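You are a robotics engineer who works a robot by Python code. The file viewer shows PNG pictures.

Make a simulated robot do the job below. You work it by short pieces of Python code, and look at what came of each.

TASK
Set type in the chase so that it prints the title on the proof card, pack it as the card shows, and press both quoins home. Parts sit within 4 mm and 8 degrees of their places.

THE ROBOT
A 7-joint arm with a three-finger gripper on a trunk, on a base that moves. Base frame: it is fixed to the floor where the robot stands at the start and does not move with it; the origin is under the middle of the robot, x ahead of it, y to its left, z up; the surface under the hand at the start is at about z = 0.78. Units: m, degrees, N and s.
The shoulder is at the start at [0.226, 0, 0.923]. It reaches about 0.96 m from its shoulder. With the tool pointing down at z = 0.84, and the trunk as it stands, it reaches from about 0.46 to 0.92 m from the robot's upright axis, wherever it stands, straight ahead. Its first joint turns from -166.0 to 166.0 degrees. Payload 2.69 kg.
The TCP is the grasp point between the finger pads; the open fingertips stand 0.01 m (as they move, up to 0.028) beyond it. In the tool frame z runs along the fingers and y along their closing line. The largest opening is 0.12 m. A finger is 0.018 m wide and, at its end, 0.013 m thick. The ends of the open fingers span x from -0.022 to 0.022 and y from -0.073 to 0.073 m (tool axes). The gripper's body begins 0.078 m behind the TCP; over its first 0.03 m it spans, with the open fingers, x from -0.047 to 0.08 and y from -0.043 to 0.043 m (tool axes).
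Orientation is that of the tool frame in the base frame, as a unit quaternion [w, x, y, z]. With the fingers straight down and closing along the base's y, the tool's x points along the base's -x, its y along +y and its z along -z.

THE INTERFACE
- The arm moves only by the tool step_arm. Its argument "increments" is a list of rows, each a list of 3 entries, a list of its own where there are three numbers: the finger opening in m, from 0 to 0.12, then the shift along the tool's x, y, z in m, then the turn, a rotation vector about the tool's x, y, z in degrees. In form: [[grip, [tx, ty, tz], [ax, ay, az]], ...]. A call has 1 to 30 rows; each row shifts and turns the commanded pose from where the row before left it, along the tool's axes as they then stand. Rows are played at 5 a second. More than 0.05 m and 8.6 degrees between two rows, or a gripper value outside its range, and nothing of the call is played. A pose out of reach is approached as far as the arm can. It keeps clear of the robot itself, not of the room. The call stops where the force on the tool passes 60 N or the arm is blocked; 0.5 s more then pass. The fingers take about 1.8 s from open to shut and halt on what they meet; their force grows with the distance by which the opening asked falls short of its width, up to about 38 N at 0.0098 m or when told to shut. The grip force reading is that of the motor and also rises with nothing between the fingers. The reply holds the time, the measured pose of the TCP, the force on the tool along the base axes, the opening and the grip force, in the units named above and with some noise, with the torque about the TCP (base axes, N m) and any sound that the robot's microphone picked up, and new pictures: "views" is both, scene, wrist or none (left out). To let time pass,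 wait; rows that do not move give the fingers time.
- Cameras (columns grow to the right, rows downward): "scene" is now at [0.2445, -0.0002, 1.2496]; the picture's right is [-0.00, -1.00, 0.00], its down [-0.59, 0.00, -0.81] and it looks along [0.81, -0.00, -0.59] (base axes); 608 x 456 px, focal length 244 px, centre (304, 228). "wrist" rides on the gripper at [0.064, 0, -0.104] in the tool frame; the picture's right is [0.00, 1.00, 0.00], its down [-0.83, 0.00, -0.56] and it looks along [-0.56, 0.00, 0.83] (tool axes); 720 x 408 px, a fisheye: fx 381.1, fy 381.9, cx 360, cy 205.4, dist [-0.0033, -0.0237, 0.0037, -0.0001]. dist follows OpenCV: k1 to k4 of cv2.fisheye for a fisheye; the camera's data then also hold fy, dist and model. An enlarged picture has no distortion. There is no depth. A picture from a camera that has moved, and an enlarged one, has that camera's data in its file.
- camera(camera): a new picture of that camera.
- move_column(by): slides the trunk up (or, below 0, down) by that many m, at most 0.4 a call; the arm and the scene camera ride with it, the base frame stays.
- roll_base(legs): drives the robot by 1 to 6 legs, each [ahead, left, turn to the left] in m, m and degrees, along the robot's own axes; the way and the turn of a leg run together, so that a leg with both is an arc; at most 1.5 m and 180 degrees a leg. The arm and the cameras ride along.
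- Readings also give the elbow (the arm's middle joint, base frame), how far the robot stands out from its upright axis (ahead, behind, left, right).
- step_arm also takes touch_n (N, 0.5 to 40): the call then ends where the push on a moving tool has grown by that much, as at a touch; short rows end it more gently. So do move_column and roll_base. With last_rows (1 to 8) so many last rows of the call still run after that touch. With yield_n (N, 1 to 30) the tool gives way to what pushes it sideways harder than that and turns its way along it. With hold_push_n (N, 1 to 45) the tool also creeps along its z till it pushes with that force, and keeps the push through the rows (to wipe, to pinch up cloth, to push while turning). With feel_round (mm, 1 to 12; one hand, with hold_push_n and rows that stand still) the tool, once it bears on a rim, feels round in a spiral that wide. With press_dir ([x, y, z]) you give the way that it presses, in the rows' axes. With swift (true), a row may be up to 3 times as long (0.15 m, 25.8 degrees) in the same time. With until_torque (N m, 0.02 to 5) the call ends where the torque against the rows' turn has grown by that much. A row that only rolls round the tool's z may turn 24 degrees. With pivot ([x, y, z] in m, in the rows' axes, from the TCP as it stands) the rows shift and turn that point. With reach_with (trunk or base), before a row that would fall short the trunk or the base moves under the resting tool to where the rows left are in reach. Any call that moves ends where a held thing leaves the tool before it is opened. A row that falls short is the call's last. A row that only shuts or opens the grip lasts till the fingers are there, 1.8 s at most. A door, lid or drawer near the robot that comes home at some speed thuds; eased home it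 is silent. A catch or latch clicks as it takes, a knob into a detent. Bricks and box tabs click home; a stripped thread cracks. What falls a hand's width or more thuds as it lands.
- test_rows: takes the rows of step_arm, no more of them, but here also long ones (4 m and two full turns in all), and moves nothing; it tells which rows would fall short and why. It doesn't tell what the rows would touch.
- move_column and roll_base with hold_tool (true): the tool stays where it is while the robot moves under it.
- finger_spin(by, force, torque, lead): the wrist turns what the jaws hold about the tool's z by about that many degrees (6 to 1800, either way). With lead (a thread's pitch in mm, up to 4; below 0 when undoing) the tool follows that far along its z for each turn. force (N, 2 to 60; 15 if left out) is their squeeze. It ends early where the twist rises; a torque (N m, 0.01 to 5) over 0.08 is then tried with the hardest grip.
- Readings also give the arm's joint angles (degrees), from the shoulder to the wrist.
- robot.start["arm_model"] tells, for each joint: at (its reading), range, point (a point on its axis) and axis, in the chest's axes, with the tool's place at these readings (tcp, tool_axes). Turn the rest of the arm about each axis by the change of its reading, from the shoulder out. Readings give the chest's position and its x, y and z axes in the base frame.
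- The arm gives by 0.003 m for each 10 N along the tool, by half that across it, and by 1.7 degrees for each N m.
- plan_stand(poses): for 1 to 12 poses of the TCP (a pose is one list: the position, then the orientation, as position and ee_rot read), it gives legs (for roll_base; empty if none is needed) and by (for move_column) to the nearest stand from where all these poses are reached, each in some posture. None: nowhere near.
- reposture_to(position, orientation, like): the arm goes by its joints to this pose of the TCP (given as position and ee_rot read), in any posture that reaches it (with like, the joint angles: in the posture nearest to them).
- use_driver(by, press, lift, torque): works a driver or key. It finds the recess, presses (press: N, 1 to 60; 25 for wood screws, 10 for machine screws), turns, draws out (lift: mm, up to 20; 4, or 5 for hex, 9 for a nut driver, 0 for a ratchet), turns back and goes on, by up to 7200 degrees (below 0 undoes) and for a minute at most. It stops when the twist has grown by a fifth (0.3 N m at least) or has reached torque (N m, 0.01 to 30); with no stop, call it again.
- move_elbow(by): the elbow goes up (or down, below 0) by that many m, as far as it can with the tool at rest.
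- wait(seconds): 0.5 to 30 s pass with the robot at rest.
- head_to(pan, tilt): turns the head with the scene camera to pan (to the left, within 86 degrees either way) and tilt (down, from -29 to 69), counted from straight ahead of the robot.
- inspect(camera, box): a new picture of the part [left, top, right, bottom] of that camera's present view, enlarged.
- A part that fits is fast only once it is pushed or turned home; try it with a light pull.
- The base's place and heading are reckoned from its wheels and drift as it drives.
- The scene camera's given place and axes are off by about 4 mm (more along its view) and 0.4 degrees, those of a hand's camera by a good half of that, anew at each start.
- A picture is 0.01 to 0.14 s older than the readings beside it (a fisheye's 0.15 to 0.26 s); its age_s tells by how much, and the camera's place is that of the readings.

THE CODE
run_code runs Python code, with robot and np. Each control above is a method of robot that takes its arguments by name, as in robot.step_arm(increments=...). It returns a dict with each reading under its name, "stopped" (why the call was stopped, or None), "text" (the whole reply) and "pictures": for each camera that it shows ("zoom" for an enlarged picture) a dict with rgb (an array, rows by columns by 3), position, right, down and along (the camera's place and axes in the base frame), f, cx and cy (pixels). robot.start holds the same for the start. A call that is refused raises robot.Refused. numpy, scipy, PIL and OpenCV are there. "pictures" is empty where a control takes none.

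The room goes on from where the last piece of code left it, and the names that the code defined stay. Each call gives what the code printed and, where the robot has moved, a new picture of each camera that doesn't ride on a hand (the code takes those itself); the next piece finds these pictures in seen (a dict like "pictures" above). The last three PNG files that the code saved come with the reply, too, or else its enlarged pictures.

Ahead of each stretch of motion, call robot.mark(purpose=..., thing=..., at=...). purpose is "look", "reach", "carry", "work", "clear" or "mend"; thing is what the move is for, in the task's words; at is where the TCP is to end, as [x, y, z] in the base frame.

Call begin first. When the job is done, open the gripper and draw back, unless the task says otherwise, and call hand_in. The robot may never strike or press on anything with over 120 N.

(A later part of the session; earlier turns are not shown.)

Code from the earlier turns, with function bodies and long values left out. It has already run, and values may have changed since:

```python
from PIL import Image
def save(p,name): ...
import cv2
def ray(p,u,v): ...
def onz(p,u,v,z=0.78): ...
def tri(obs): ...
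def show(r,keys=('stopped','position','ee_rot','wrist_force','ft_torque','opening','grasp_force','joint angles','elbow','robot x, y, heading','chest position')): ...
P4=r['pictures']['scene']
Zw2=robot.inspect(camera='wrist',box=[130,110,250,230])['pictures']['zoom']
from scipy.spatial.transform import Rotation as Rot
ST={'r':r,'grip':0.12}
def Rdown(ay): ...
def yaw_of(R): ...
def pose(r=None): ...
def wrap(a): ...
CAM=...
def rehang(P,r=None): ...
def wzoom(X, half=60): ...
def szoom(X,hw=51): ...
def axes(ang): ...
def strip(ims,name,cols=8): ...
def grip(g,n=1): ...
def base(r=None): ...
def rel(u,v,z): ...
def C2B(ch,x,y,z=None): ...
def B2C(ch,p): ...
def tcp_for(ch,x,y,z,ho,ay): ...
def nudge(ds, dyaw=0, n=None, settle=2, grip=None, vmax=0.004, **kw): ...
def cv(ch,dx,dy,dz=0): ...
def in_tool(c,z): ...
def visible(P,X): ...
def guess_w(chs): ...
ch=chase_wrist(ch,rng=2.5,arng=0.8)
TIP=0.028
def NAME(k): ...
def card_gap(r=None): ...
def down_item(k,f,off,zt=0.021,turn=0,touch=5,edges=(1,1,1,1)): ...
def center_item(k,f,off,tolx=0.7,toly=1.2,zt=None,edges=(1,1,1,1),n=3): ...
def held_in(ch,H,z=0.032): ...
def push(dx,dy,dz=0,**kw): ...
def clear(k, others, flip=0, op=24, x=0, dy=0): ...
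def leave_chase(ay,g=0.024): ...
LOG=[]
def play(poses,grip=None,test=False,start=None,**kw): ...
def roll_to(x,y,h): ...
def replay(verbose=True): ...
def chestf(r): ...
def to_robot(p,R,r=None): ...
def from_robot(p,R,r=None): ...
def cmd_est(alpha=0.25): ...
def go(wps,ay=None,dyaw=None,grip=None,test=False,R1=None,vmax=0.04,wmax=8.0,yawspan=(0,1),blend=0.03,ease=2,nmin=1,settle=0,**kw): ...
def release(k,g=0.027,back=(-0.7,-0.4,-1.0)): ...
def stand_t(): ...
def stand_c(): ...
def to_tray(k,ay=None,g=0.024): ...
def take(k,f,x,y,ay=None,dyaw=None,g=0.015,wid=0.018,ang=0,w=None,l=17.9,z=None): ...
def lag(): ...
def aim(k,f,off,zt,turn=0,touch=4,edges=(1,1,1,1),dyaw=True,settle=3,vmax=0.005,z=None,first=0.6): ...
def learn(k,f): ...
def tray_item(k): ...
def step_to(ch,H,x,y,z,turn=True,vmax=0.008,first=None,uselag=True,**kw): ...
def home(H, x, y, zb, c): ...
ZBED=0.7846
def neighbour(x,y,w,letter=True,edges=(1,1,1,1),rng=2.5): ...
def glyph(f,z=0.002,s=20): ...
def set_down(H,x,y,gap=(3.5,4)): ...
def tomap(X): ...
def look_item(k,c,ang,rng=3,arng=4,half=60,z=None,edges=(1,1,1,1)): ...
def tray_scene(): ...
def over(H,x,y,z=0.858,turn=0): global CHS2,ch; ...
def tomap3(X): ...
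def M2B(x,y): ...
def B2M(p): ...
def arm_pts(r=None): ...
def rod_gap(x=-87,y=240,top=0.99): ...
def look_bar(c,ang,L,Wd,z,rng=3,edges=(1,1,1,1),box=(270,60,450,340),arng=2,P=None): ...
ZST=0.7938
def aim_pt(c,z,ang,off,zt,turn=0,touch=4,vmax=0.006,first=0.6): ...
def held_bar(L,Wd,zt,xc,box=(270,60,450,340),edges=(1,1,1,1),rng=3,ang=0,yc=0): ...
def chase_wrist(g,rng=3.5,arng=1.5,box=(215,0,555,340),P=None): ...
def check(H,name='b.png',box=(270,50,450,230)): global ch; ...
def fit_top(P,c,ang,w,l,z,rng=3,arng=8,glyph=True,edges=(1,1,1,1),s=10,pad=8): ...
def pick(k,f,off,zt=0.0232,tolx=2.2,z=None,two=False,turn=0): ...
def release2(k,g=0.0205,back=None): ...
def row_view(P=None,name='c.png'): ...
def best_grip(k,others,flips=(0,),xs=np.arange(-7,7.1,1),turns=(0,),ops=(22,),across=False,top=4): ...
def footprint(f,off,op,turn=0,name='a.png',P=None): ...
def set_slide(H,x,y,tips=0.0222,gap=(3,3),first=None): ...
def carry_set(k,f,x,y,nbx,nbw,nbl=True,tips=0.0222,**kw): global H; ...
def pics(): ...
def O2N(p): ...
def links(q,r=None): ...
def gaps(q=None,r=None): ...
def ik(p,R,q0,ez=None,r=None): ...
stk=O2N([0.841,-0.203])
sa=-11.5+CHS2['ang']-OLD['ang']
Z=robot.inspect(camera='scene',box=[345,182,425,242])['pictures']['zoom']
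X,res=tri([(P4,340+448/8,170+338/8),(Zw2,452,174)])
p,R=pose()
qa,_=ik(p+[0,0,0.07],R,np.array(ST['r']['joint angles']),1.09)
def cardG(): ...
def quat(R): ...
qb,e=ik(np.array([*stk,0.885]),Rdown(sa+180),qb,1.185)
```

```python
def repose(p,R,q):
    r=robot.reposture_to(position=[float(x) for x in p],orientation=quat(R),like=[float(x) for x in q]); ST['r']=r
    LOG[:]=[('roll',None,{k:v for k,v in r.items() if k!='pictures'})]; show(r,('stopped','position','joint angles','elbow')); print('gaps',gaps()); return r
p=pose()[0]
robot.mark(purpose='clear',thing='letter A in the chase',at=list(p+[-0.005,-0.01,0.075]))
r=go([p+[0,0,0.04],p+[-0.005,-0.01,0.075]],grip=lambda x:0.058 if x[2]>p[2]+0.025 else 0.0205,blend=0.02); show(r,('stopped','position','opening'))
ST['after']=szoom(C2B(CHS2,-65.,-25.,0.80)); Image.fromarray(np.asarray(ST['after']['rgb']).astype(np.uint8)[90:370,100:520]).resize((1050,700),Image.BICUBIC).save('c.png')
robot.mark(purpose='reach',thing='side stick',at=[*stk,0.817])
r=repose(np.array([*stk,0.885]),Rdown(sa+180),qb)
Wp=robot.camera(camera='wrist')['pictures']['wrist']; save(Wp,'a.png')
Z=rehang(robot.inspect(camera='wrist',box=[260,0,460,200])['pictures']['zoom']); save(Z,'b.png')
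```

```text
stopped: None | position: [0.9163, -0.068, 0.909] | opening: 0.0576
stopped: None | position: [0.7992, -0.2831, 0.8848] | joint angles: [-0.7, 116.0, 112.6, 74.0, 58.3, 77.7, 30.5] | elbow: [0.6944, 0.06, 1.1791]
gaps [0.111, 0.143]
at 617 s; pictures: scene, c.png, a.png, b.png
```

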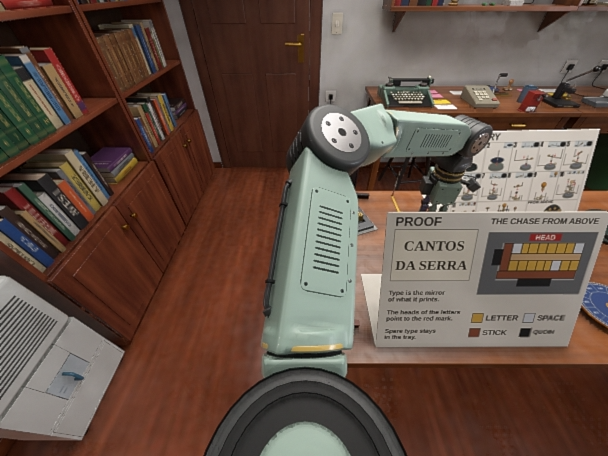

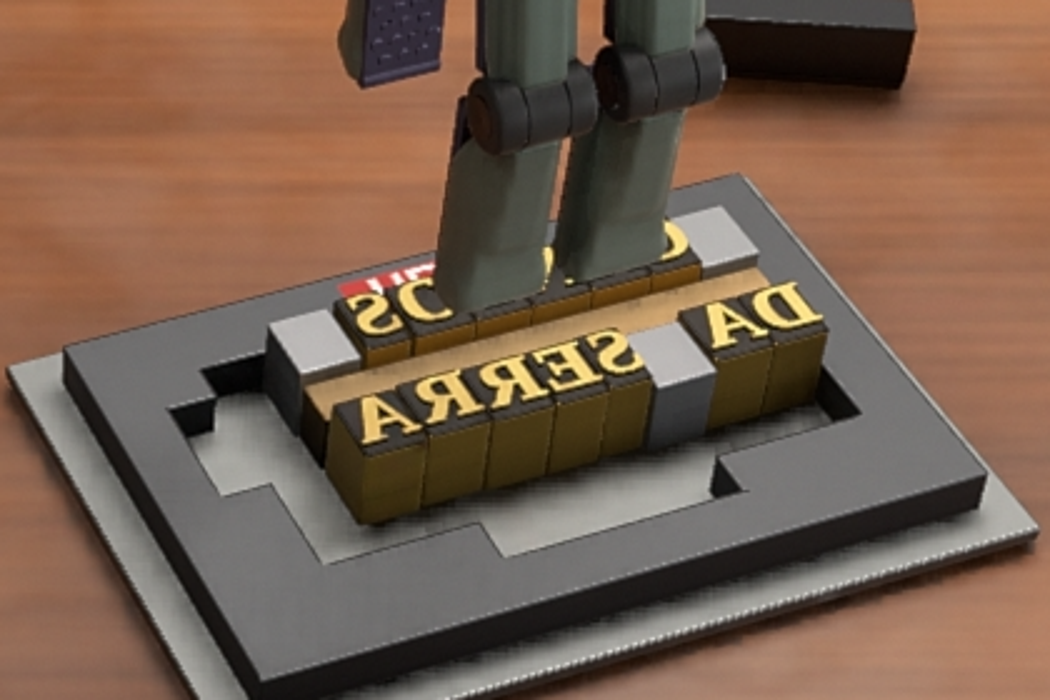

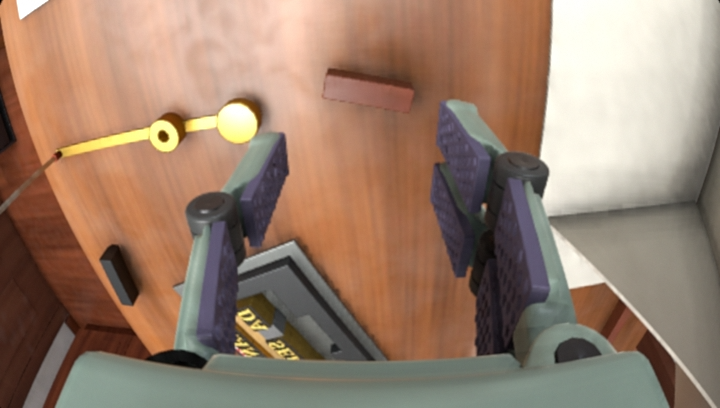

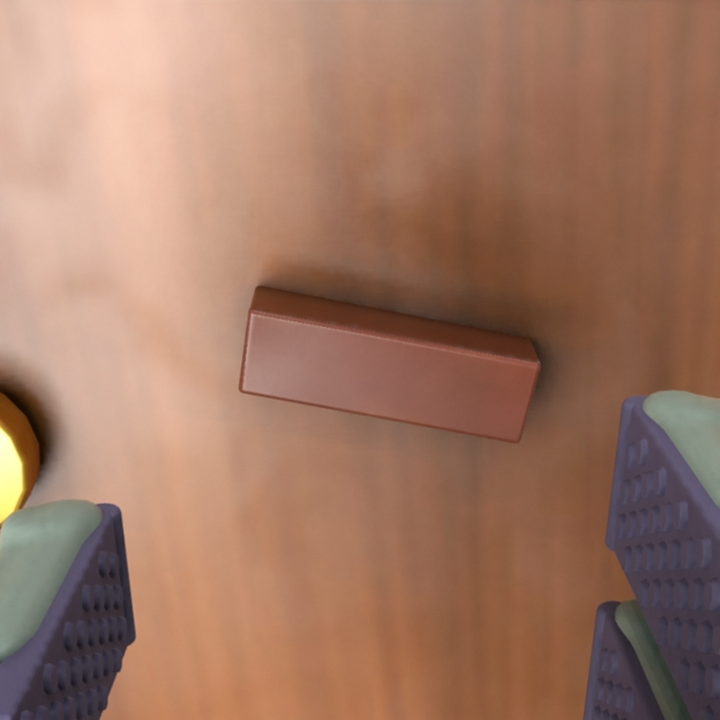

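```python
cs=np.array([onz(Z,u,v,ZST)[:2] for u,v in ((250,311),(540,362),(520,442),(240,391))]); c=cs.mean(0); d=(cs[0]+cs[3]-cs[1]-cs[2])/2; a=np.degrees(np.arctan2(d[1],d[0]))
print(c,a,np.linalg.norm(d),np.linalg.norm(cs[0]+cs[1]-cs[2]-cs[3])/2)
p,R=pose()
def in_t(P,u,v,x,pR=None):
    p,R=pR or P['tcp']; o=R.T@(P['position']-p); d=R.T@ray(P,u,v); return (1000*(o+d*(x/1000-o[0])/d[0])).round(1)
print('A tip',in_t(Z,626,398,22),'thumb tip',in_t(Z,119,507,9),ST['r']['opening'])
```

```text
[ 0.7942 -0.2855] -28.61696019577569 0.047367952397485404 0.01329258488993822
A tip [22.  28.6 25.3] thumb tip [  9.  -28.3  25.5] 0.0576
at 617 s; pictures: none, as the robot has not moved
```

```python
Z2=rehang(robot.inspect(camera='wrist',box=[270,50,450,230])['pictures']['zoom'])
print('at 20.6: A',in_t(Z2,474,222,22),'thumb',in_t(Z2,261,349,9))
def look_rect(c,ang,w,l,z,rng=2.5,arng=2,half=90,P=None,edges=(1,1,1,1),turn=0):
    P=P or wzoom([*c,z],half); f=fit_top(P,c,ang,w,l,z,rng=rng,arng=arng,glyph=False,edges=edges,s=8,pad=12); f['P']=P; f['z']=z
    print('in tool',in_tool(f['c'],z).round(2),'yaw off',round(wrap(f['ang']+180+turn-yaw_of(pose()[1])),2),'size',round(f['w'],2),round(f['l'],2),'score',round(f['score'],1)); return f
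f=look_rect(c,a,13.6,47.6,ZST,P=Z); strip([f['im']],'a.png')
print('weight in tool',in_tool(onz(Wp,238,121,0.789),0.789), 'from stick', 1000*np.linalg.norm(onz(Wp,238,121,0.789)[:2]-f['c']), 'radius',1000*np.linalg.norm(onz(Wp,238,121,0.789)-onz(Wp,258,121,0.789)))
```

```text
at 20.6: A [22.  10.1 26. ] thumb [  9.  -10.3  26.7]
in tool [ 3.86  4.04 90.99] yaw off -10.23 size 13.71 47.76 score 11.9
weight in tool [-11.6945 -70.5401  96.0025] from stick 76.19827355632508 radius 12.096583899002306
at 617 s; pictures: a.png
```

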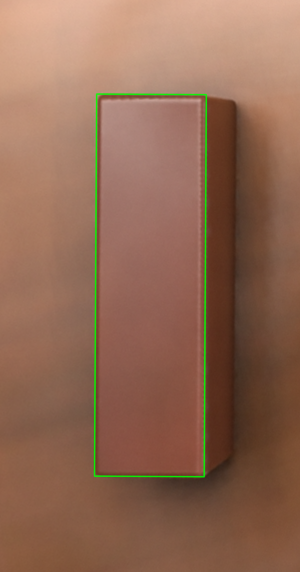

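```python
r=aim_pt(f['c'],ZST,f['ang'],(4,0),0.036,touch=None if False else 5,vmax=0.012,first=0.7) ; print(r['elbow'],gaps())
f=look_rect(f['c'],f['ang'],13.6,47.7,ZST,rng=3,half=110); strip([f['im'],cv2.resize(np.asarray(f['P']['rgb']).astype(np.uint8),(570,570))],'a.png')
```

```text
asked [-0.1  4.  55. ] lag [ 0. -0. -0.] None [-0.4, -0.7, -0.6]
[0.7071, 0.0642, 1.1452] [0.078, 0.131]
in tool [ 2.32 -1.6  34.8 ] yaw off 0.03 size 13.7 47.14 score 12.5
at 620 s; pictures: scene, a.png
```

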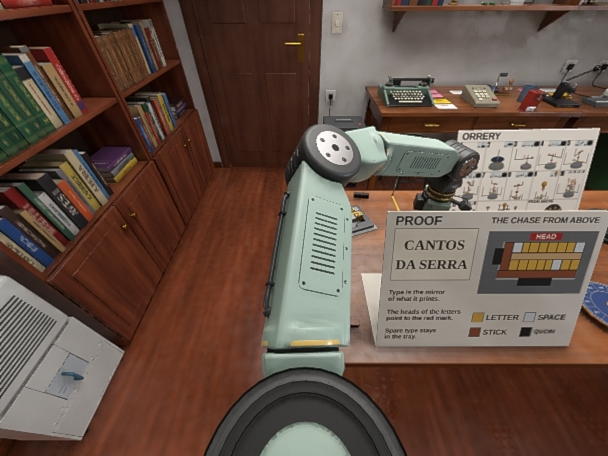

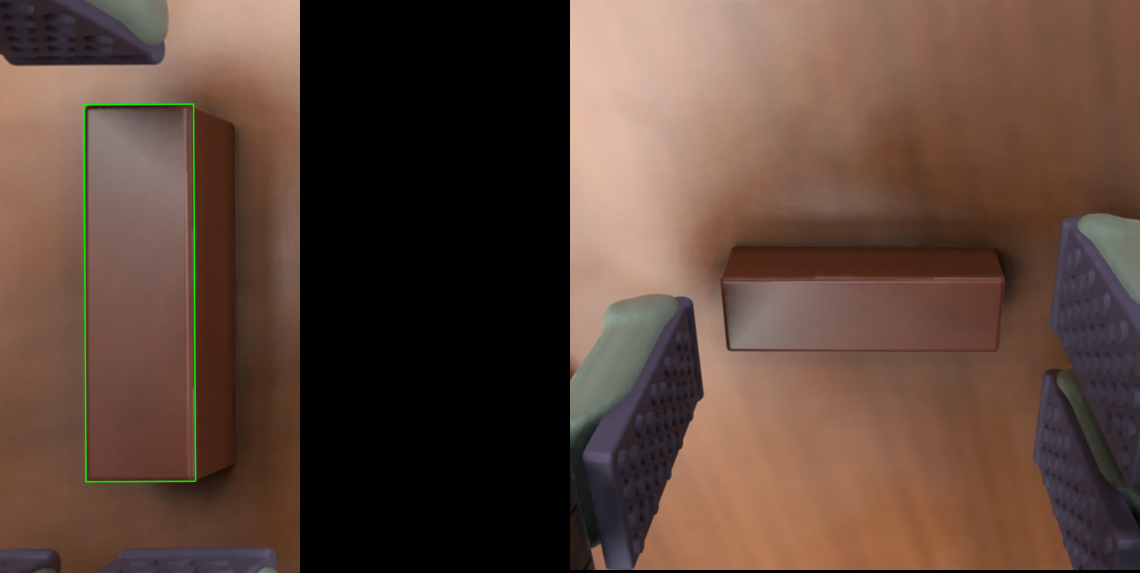

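```python
r=aim_pt(f['c'],ZST,f['ang'],(4,0),0.0216,touch=3,vmax=0.005,first=0.6) ; print(r['elbow'],gaps())
f=look_rect(f['c'],f['ang'],13.6,47.3,ZST,rng=3,half=110); strip([f['im'],cv2.resize(np.asarray(f['P']['rgb']).astype(np.uint8),(570,570))],'a.png')
```

```text
asked [-1.7 -1.6 13.2] lag [-0.3 -0.8 -0.6] None [0.6, 0.3, 0.5]
[0.7131, 0.0631, 1.1355] [0.072, 0.129]
in tool [ 4.54  0.48 23.11] yaw off 0.03 size 13.87 47.13 score 11.8
at 622 s; pictures: scene, a.png
```

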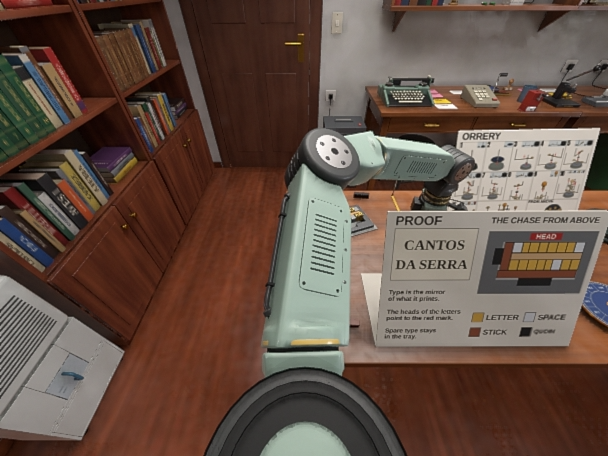

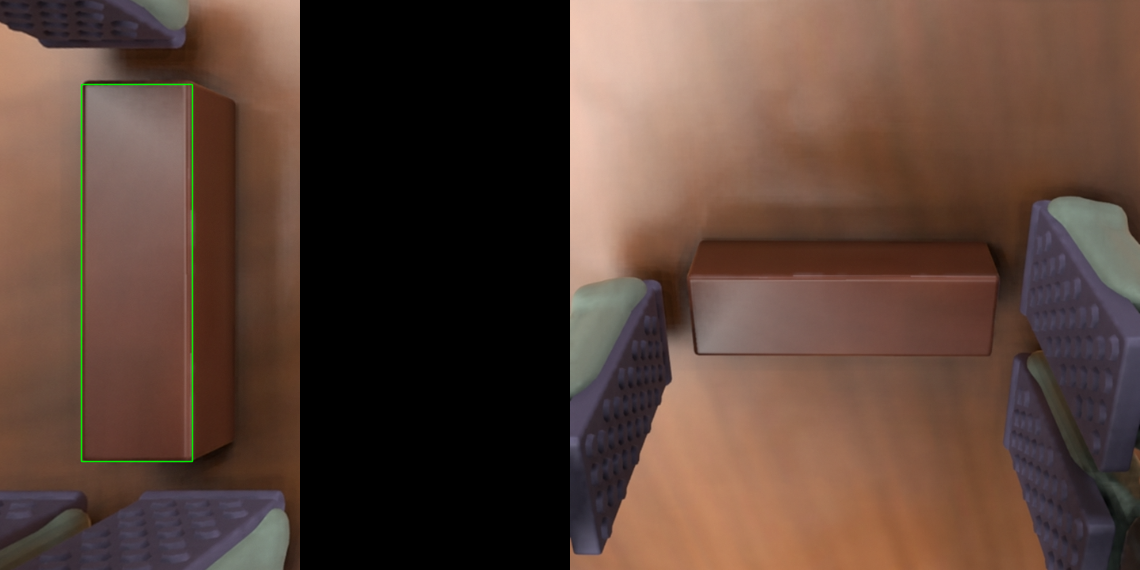

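```python
r=nudge([0,0,-1.3],n=1,settle=1); r=grip(0.0445,2); show(r,('wrist_force','opening','grasp_force','position'))
def held_rect(w,l,zt,xc,yc=0,box=(250,50,470,270),edges=(1,1,1,1),rng=2.5,arng=2.5):
    P=rehang(robot.inspect(camera='wrist',box=list(box))['pictures']['zoom'])
    Rn=Rdown(180); Q=dict(P,position=Rn@CAM['position'],right=Rn@CAM['right'],down=Rn@CAM['down'],along=Rn@CAM['along'])
    f=fit_top(Q,(Rn@np.array([xc/1000,yc/1000,0]))[:2],0,w,l,-zt,rng=rng,arng=arng,glyph=False,s=8,pad=12,edges=edges); ho=1000*Rn.T@np.array([*f['c'],0]); f['P']=P; f['Q']=Q
    f['ho']=ho[:2]; f['dang']=f['ang']; f['zt']=zt; print('held centre',ho[:2].round(2),'turned',round(f['dang'],2),'size',round(f['w'],2),round(f['l'],2),'score',round(f['score'],1)); return f
H=held_rect(13.8,47.6,in_tool(f['c'],ZST)[2]/1000,4.5); print(H['zt']); strip([H['im'],cv2.resize(np.asarray(H['P']['rgb']).astype(np.uint8),(570,570))],'a.png')
```

```text
wrist_force: [0.4, 0.3, 0.6] | opening: 0.0481 | grasp_force: 11.2 | position: [0.7964, -0.2798, 0.8154]
held centre [3.41 0.02] turned 0.0 size 13.87 47.61 score 10.3
0.021602958271979604
at 623 s; pictures: scene, a.png
```

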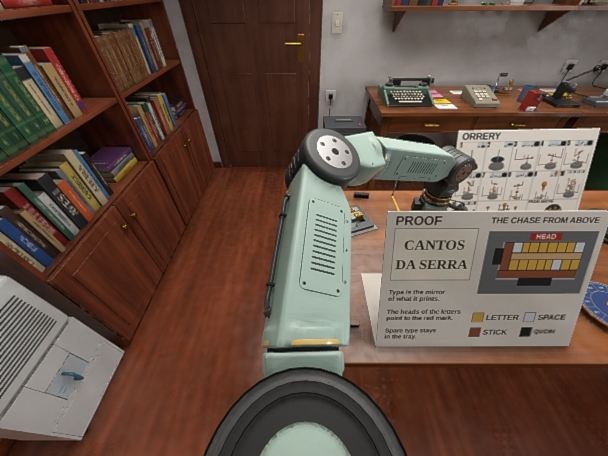

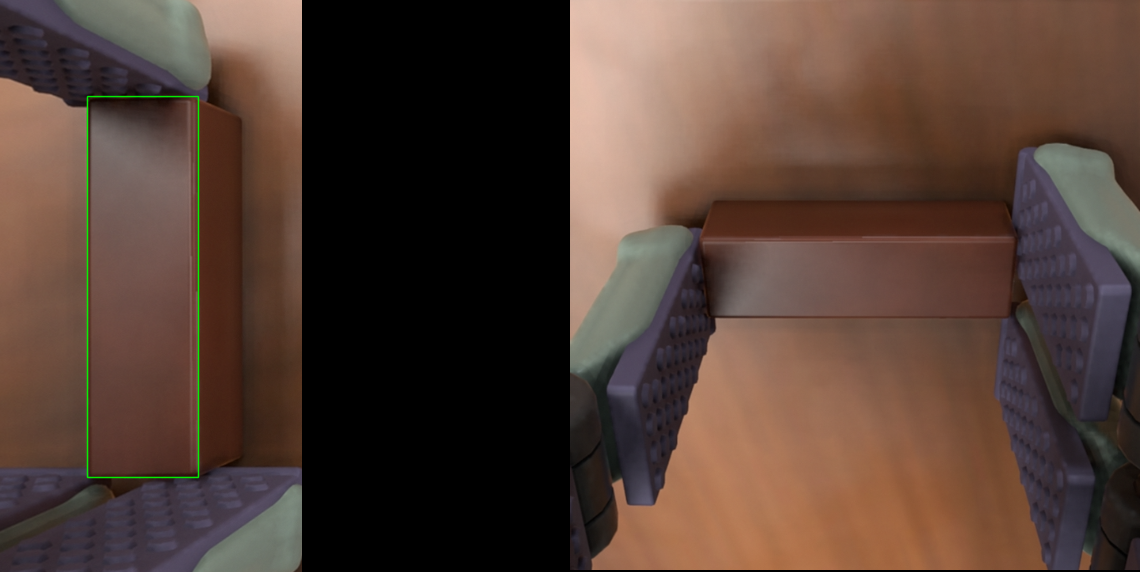

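```python
H=held_rect(13.9,47.9,0.0225,3.0); H['dang']=0.0; H['h']=0.015; H['k']='side'; H['turn']=0
ay=ch['ang']+180; h=tcp_for(ch,-126.5,-26.0,0.850,H['ho'],ay); p=pose()[0]
robot.mark(purpose='carry',thing='side stick to its place in the chase',at=list(tcp_for(ch,-120.5,-24.0,0.8235,H['ho'],ay)))
r=go([p+[0,0,0.075],h+[0,0,0.045],h],ay=ay,blend=0.04,yawspan=(0.15,0.9),settle=3); show(r,('stopped','position','wrist_force','opening','joint angles','elbow'))
ch=chase_wrist(ch,box=(190,0,570,380)); c,a=held_in(ch,H)
Z=rehang(robot.inspect(camera='wrist',box=[250,30,470,250])['pictures']['zoom']); strip([ch['im'],np.asarray(Z['rgb']).astype(np.uint8)],'a.png')
```

```text
held centre [2.95 0.05] turned 0.22 size 13.92 47.97 score 10.5
stopped: None | position: [0.9324, -0.0334, 0.8498] | wrist_force: [-0.2, -1.0, -0.4] | opening: 0.0481 | joint angles: [-34.3, 107.0, 101.9, 82.8, 71.4, 81.0, 23.9] | elbow: [0.7186, 0.2538, 1.1309]
chase [ 0.9755 -0.1581] 7.27 moved [-0.25  1.09 -0.18] dz 0.4 score 3.64 47
held centre in the chase [-126.32  -27.  ] turned -0.05 tilt [-0.01  0.16] z 0.8498
at 626 s; pictures: scene, a.png
```

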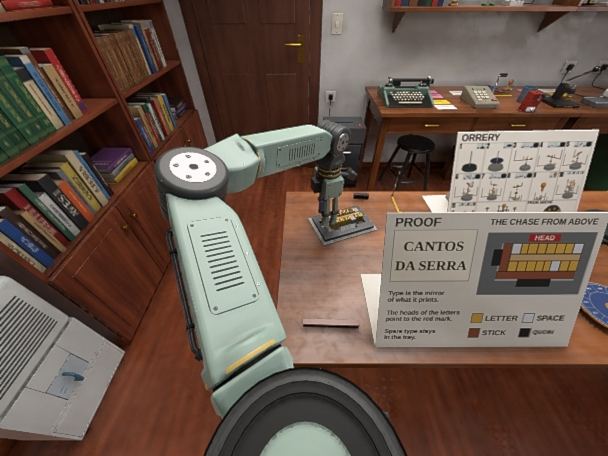

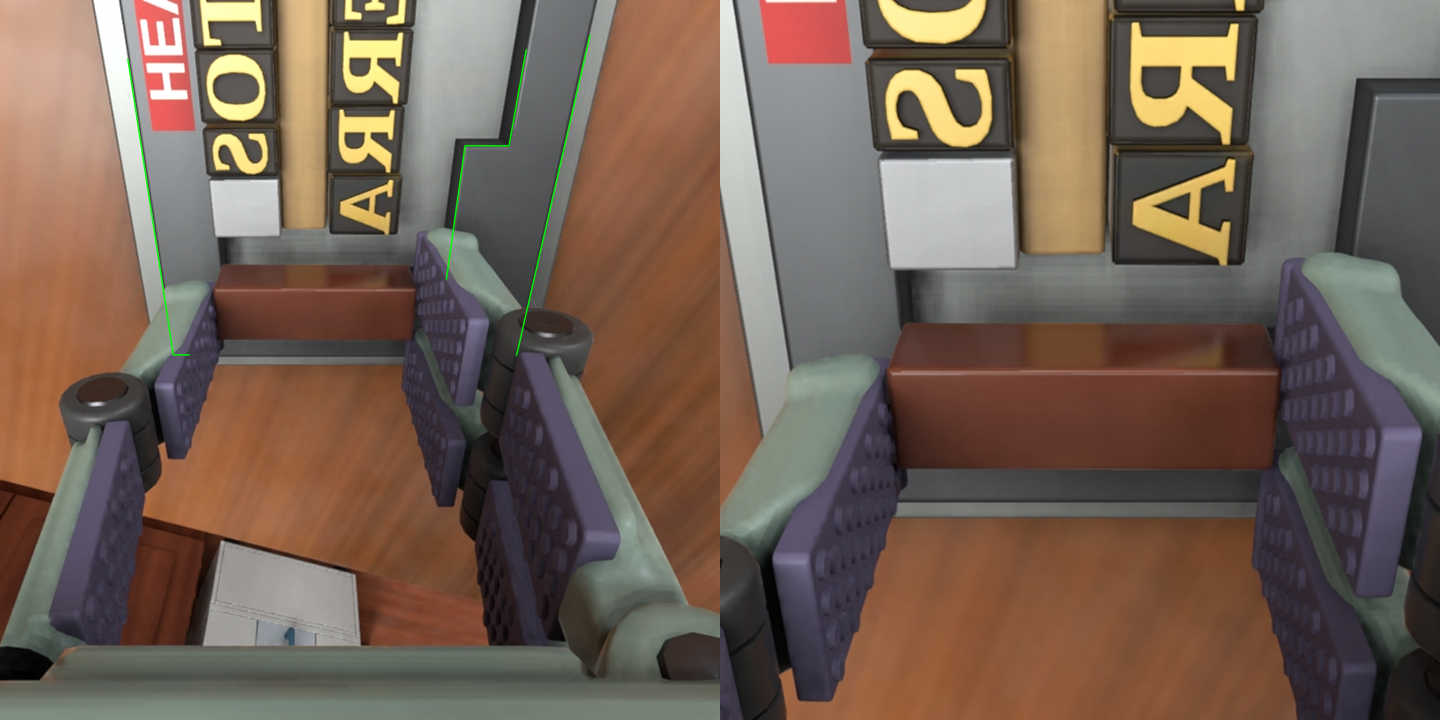

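```python
def at(P,u,v,h): return B2C(ch,onz(P,u,v,ZBED+ch['dz']+h/1000)).round(1)
print('space',at(Z,172,268,18.7),at(Z,296,268,18.7),'right edge',at(Z,161,159,18.7),at(Z,296,159,18.7))
print('strip',at(Z,304,253,15),at(Z,383,253,15)); print('A',at(Z,394,264,20.6),at(Z,526,264,20.6))
print('S',at(Z,155,150,20.6),at(Z,294,150,20.6),at(Z,148,58,20.6),'O',at(Z,143,48,20.6))
print('rim left outer',at(Z,350,502,10.9),'pocket',at(Z,650,94,10.9),'head wall',at(Z,178,290,10.9))
```

```text
space [-115.1   -0.9] [-115.1  -17.8] right edge [-100.8   -0.8] [-100.8  -18.2]
strip [-114.2  -18.7] [-114.2  -29.6]
A [-113.9  -31. ] [-113.8  -48.7]
S [-99.3  -0.4] [-99.2 -18.1] [-88.6  -0.7] O [-87.5  -0.2]
rim left outer [-156.3  -24.9] pocket [-94.3 -64.5] head wall [-121.    -0.1]
at 626 s; pictures: none, as the robot has not moved
```

```python
step_to(ch,H,-125.0,-26.0,ZBED+0.0225+0.015+0.0135,touch_n=3)
def check2(H,name='a.png',box=(250,30,470,250)):
    global ch,Z
    ch=chase_wrist(ch,rng=3,arng=0.8,box=(190,0,570,380)); c,a=held_in(ch,H); zz=pose()[0][2]-ch['dz']-ZBED; print('   bottom over bed',round(1000*(zz-H['zt']-H['h']),1),'tips over bed',round(1000*(zz-TIP),1))
    Z=rehang(robot.inspect(camera='wrist',box=list(box))['pictures']['zoom']); strip([ch['im'],np.asarray(Z['rgb']).astype(np.uint8)],name); return c,a
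c,a=check2(H)
```

```text
lag [0.2 0.2 0.2] stopped None | force right, head, up [-1.3 -1.2  0. ]
chase [ 0.9753 -0.1571] 7.33 moved [-0.97 -0.22  0.22] dz -0.4 score 3.46 48
held centre in the chase [-124.25  -26.42] turned -0.11 tilt [-0.01  0.16] z 0.8363
   bottom over bed 14.6 tips over bed 24.1
at 627 s; pictures: scene, a.png
```

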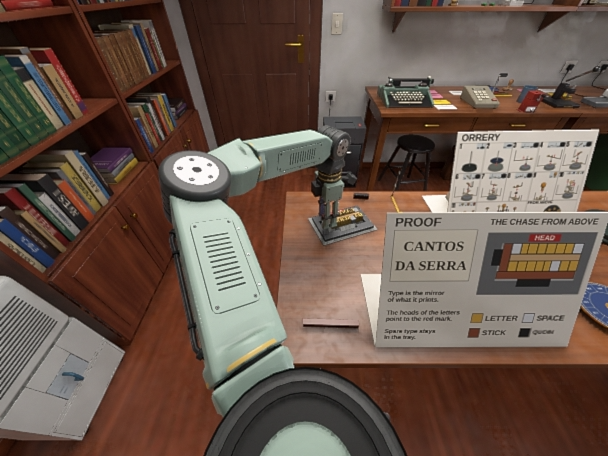

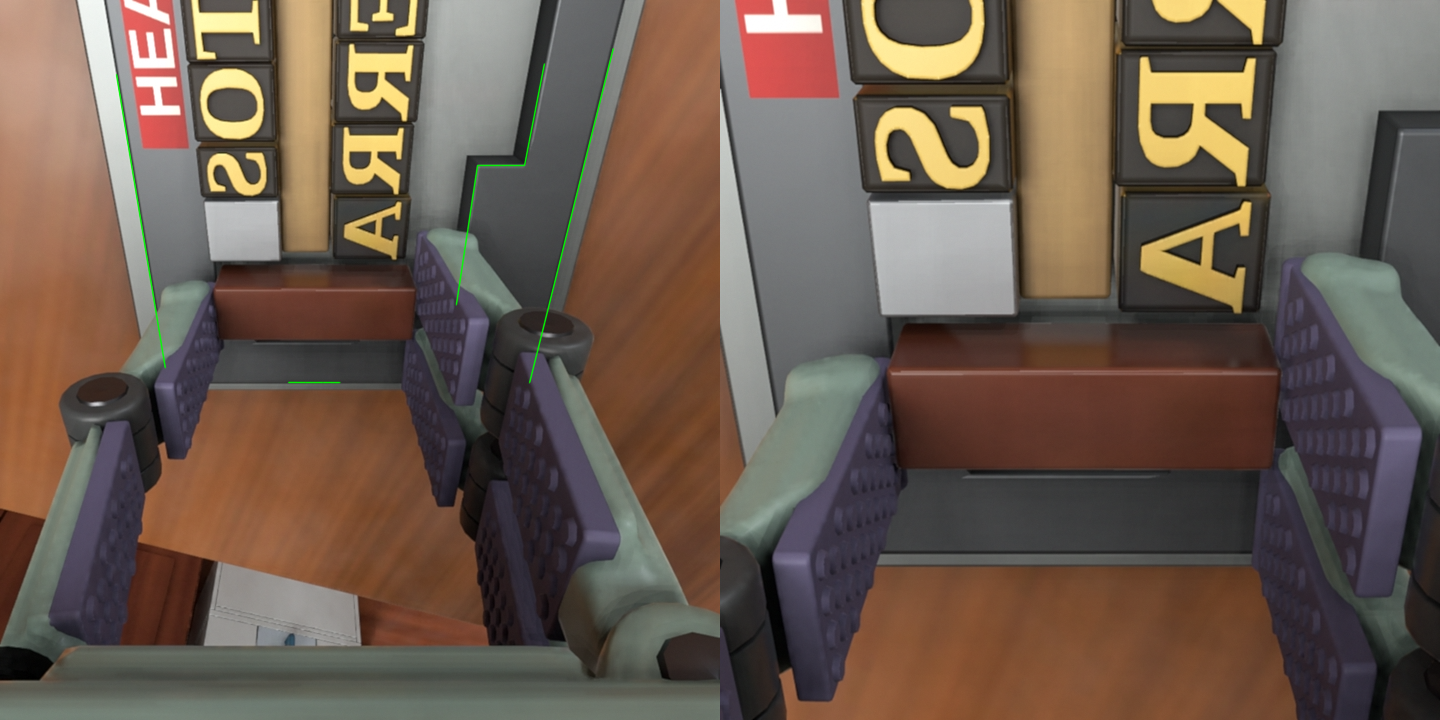

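```python
robot.mark(purpose='work',thing='side stick against the type',at=list(tcp_for(ch,-120.5,-26.0,0.8345,H['ho'],ch['ang']+180)))
r=nudge([cv(ch,1.2,0.2,-2.0),cv(ch,2.6,0,0)],vmax=0.0014,settle=3,touch_n=4); print(r['stopped'],r['wrist_force'],r.get('mean force')); c,a=check2(H)
```

```text
None [0.2, 0.9, 0.3] [-0.33, 1.06, -0.03]
chase [ 0.9751 -0.1568] 7.35 moved [-0.29 -0.2   0.01] dz 0.0 score 3.34 49
held centre in the chase [-120.82  -25.41] turned -0.13 tilt [-0.01  0.16] z 0.8346
   bottom over bed 12.5 tips over bed 22.0
at 629 s; pictures: scene, a.png
```

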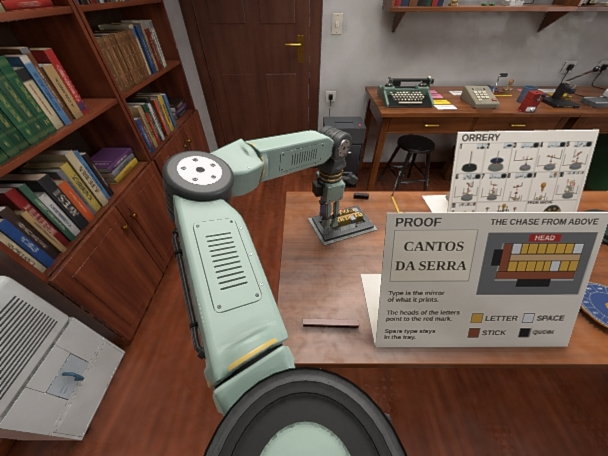

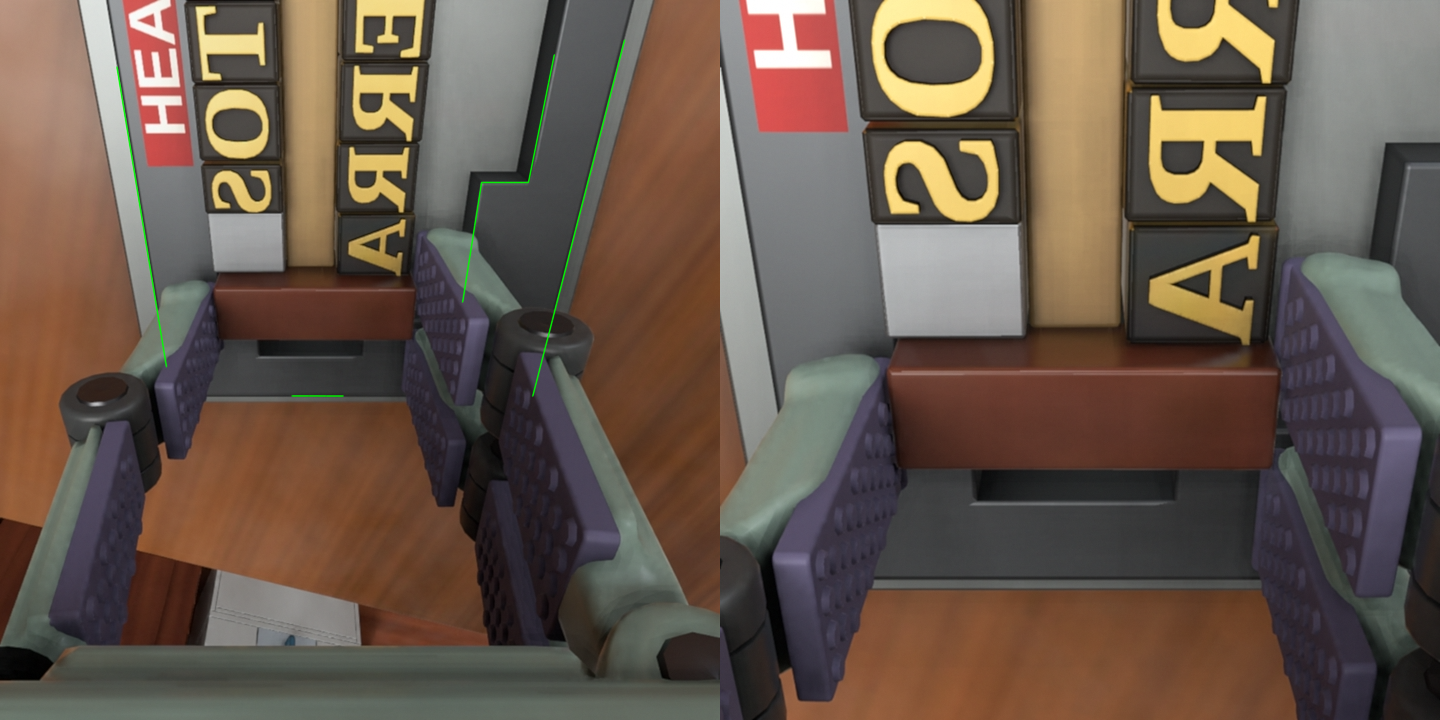

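```python
robot.mark(purpose='carry',thing='side stick to its place in the chase',at=list(tcp_for(ch,-120.3,-24.3,0.8250,H['ho'],ch['ang']+180)))
r=nudge([cv(ch,-0.7,-0.6,-0.8),cv(ch,0,0,-8.2)],vmax=0.0028,settle=3,touch_n=3); print(r['stopped'],r['wrist_force'],r.get('mean force')); c,a=check2(H)
```

```text
None [-0.7, 1.1, -0.2] [-0.21, 0.57, -0.12]
chase [ 0.975  -0.1575] 7.4 moved [ 0.43 -0.26  0.06] dz 0.8 score 3.48 50
held centre in the chase [-120.89  -25.53] turned -0.18 tilt [-0.01  0.16] z 0.826
   bottom over bed 3.1 tips over bed 12.6
at 631 s; pictures: scene, a.png
```

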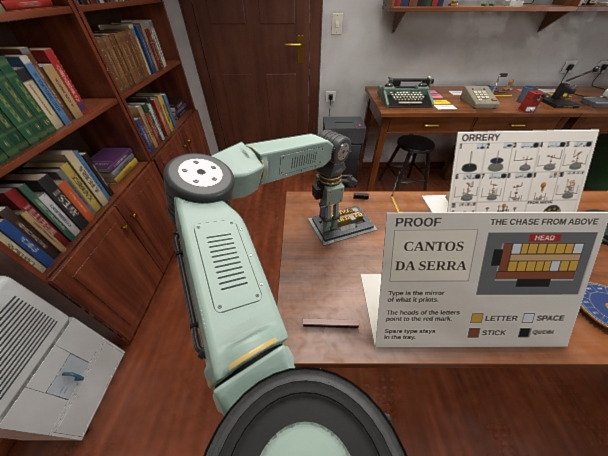

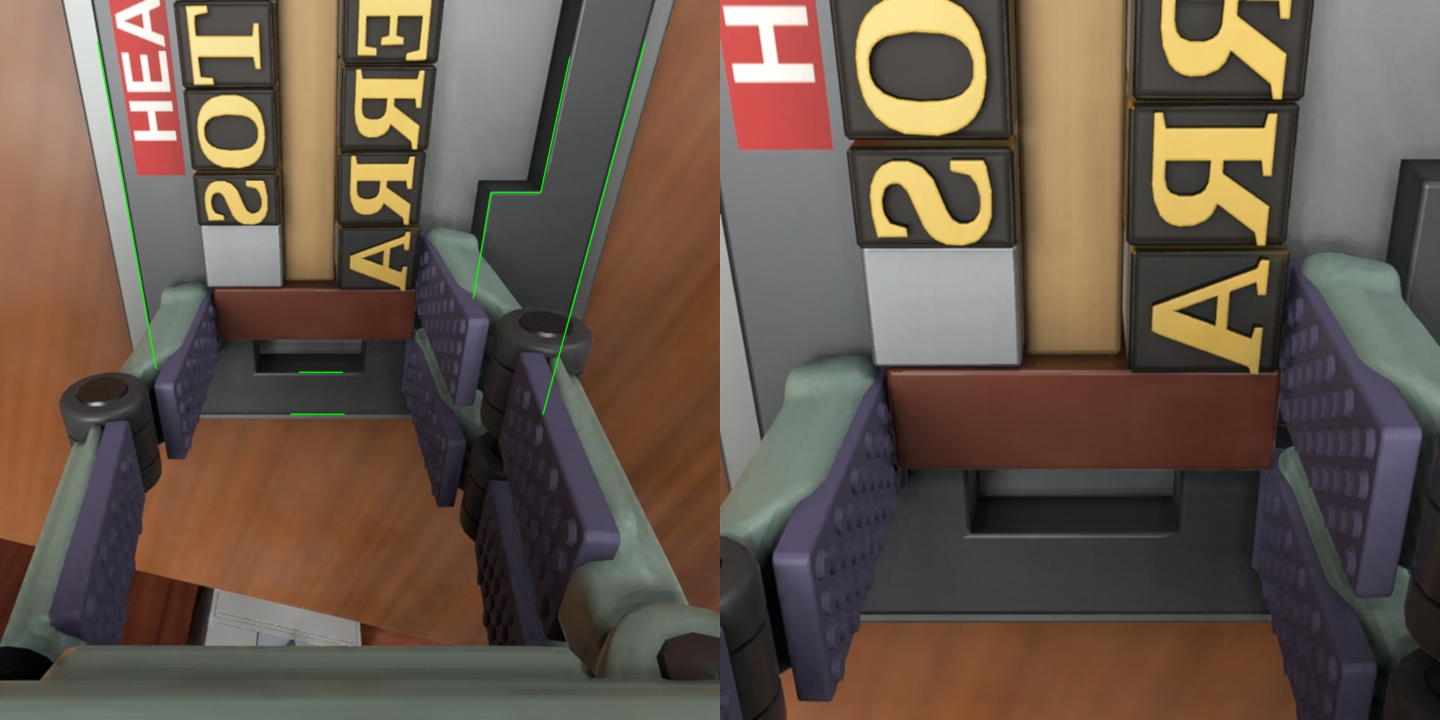

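```python
r=push(0.9,1.4,-0.8,settle=3); print(r.get('mean force')); c,a=check2(H)
```

```text
stopped None | force right, head, up [-2.1 -0.9 -0.7] 0.0481
[-1.14, 2.42, -0.16]
chase [ 0.9752 -0.1572] 7.36 moved [ 0.19  0.93 -0.09] dz -1.2 score 3.47 47
held centre in the chase [-120.87  -24.17] turned -0.14 tilt [-0.1   0.24] z 0.8242
   bottom over bed 3.3 tips over bed 12.8
at 632 s; pictures: scene, a.png
```

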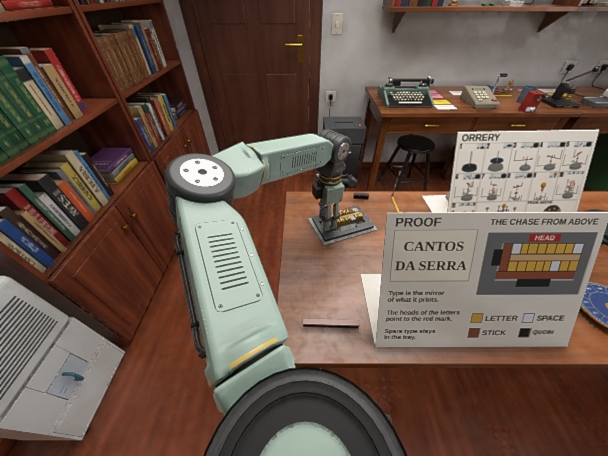

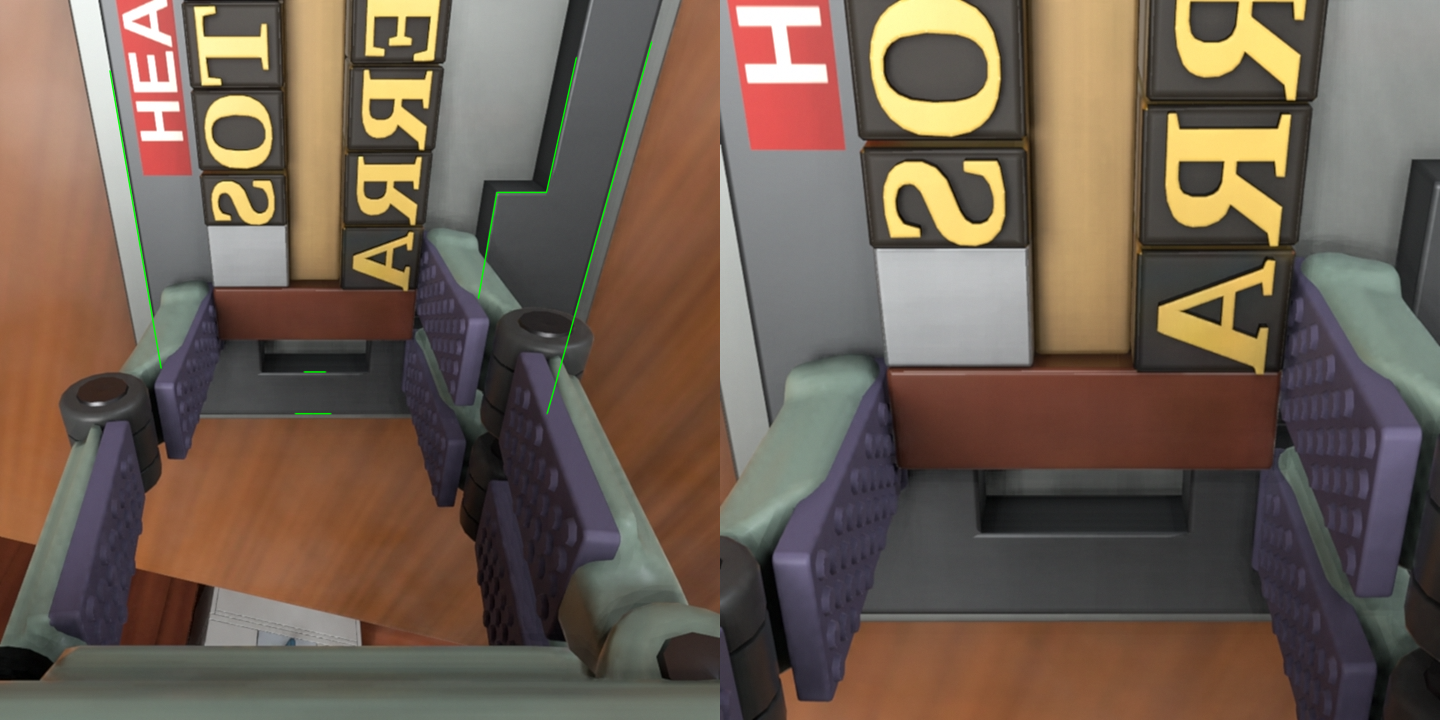

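```python
nudge(cv(ch,-0.3,0,-0.4),n=1,settle=0)
robot.mark(purpose='clear',thing='side stick in the chase',at=list(pose()[0]+[-0.02,0,0.07]))
r=grip(0.052,2); show(r,('wrist_force','opening'))
Z=rehang(robot.inspect(camera='wrist',box=[250,30,470,250])['pictures']['zoom']); save(Z,'a.png')
PS=robot.inspect(camera='scene',box=[291,293,371,353])['pictures']['zoom']; save(PS,'b.png')
```

```text
wrist_force: [-0.2, -0.1, -0.4] | opening: 0.0516
at 633 s; pictures: scene, a.png, b.png
```

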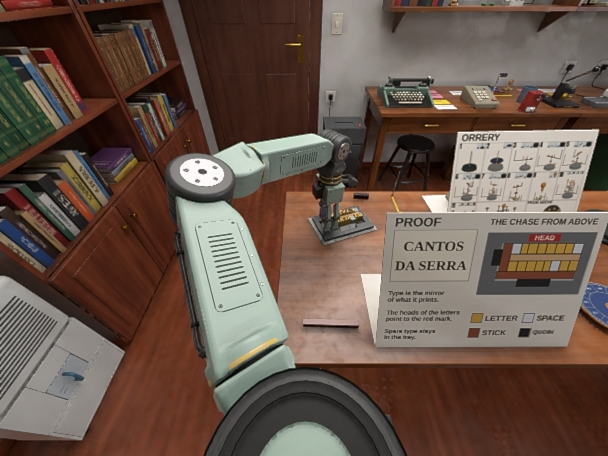

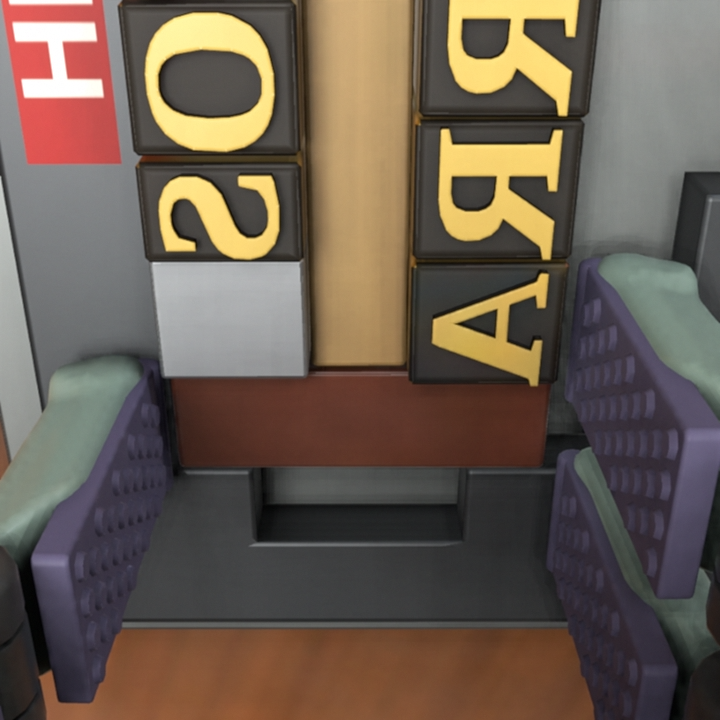

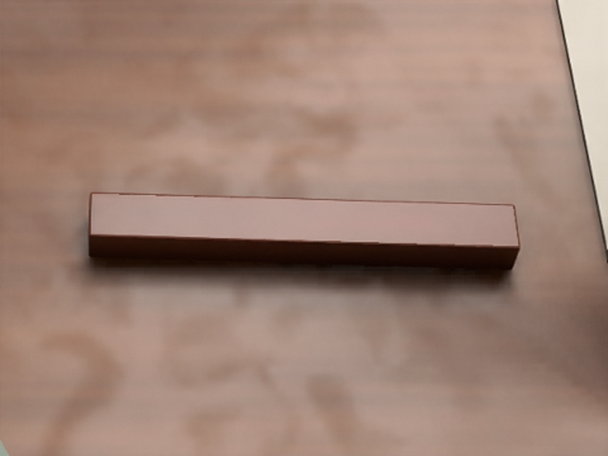

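```python
cs=np.array([onz(PS,u,v,ZST)[:2] for u,v in ((90,192),(515,205),(519,248),(89,235))]); cL=(cs[0]+cs[3])/2; cR=(cs[1]+cs[2])/2; d=cR-cL
aF=np.degrees(np.arctan2(d[1],d[0]))+90; print(cL,cR,np.linalg.norm(d),np.linalg.norm(cs[0]-cs[3]),aF)
print('wrist vs scene chase',ch['o']-CHS2['o'],ch['ang']-CHS2['ang'], base())
rt,up=axes(aF); tcpF=cL+rt*0.0065
q=np.array(ST['r']['joint angles'])
for z in (0.9,0.85,0.816):
  for ez in (None,1.05,1.12):
    q2,e=ik(np.array([*tcpF,z]),Rdown(aF+180),q,ez); print(z,ez,q2.round(0),round(e,3),links(q2)[1].round(3),gaps(q2))
p=pose()[0]
print(go([p+[0,0,0.07],[*tcpF,0.92],[*tcpF,0.816]],ay=aF+180,blend=0.05,test=True)['text'])
```

```text
[0.6364 0.1076] [ 0.6021 -0.0177] 0.12987345600925096 0.013438182303698776 -15.340294759575556
wrist vs scene chase [-0.002   0.0035] 0.17319384443305186 (array([0.1613, 0.2166]), -13.5)
0.9 None [-76. 105.  72. 146.  67.  88.  20.] 0.0 [0.572 0.458 1.137] [0.156, 0.549]
0.9 1.05 [-71.  90.  68. 146.  71. 102.  15.] 0.0 [0.605 0.452 1.05 ] [0.156, 0.549]
0.9 1.12 [-75. 102.  71. 146.  68.  90.  19.] 0.0 [0.579 0.458 1.12 ] [0.156, 0.549]
0.85 None [-68.  76.  74. 146.  83. 111.  14.] 0.839 [0.614 0.433 0.954] [0.155, 0.538]
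0.85 1.05 [-72.  92.  79. 146.  78.  95.  17.] 0.84 [0.601 0.455 1.05 ] [0.155, 0.538]
0.85 1.12 [-74. 103.  82. 146.  75.  84.  20.] 0.84 [0.586 0.453 1.12 ] [0.155, 0.538]
0.816 None [-71.  76.  82. 146.  89. 107.  17.] 1.123 [0.604 0.442 0.953] [0.155, 0.533]
0.816 1.05 [-72.  92.  87. 146.  84.  91.  18.] 1.123 [0.601 0.455 1.05 ] [0.155, 0.533]
0.816 1.12 [-73. 104.  90. 146.  80.  79.  19.] 1.123 [0.594 0.447 1.12 ] [0.155, 0.533]
would fall short: row 12, 13 (row 12: joint 4 at its end (1 is at the shoulder); short by 0.011 m and 1.0 degrees; the last pose is in reach with the trunk moved by -0.1 m; with reach_with the robot looks for a place from which the rows are in reach)
at 633 s; pictures: scene
```

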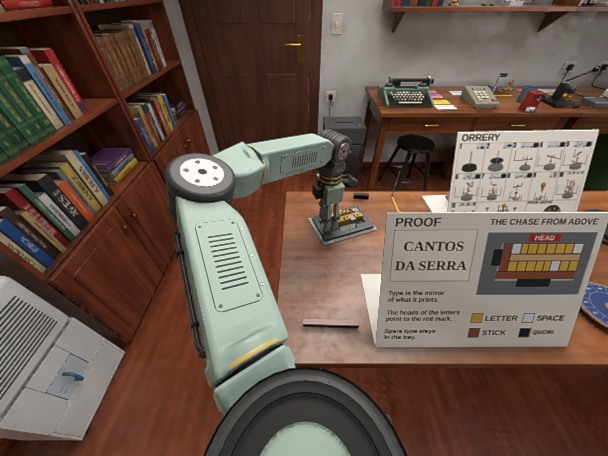

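```python
Sc=robot.camera(camera='scene')['pictures']['scene']
Image.fromarray(np.asarray(Sc['rgb']).astype(np.uint8)).resize((1520,1140),Image.BICUBIC).save('a.png')
print('table left',onz(Sc,286,191,0.779),onz(Sc,279,300,0.779),'front',onz(Sc,310,363,0.779),onz(Sc,600,366,0.779),'back',onz(Sc,430,191,0.779))
print('bookcase',onz(Sc,128,352,0.0),onz(Sc,172,258,0.0),onz(Sc,214,168,0.0))
print('box',onz(Sc,124,352,0.0),onz(Sc,82,440,0.0))
print('long quoin',onz(Sc,361,194,0.796))
```

```text
table left [1.1605 0.0501 0.779 ] [0.7103 0.1522 0.779 ] front [0.5508 0.1122 0.779 ] [ 0.4023 -0.4788  0.779 ] back [ 1.0296 -0.4926  0.779 ]
bookcase [1.0355 0.9452 0.    ] [1.6325 0.808  0.    ] [2.7756 0.5467 0.    ]
box [1.0403 0.9653 0.    ] [ 0.7043  1.0419 -0.    ]
long quoin [ 1.0541 -0.2134  0.796 ]
at 633 s; pictures: a.png
```

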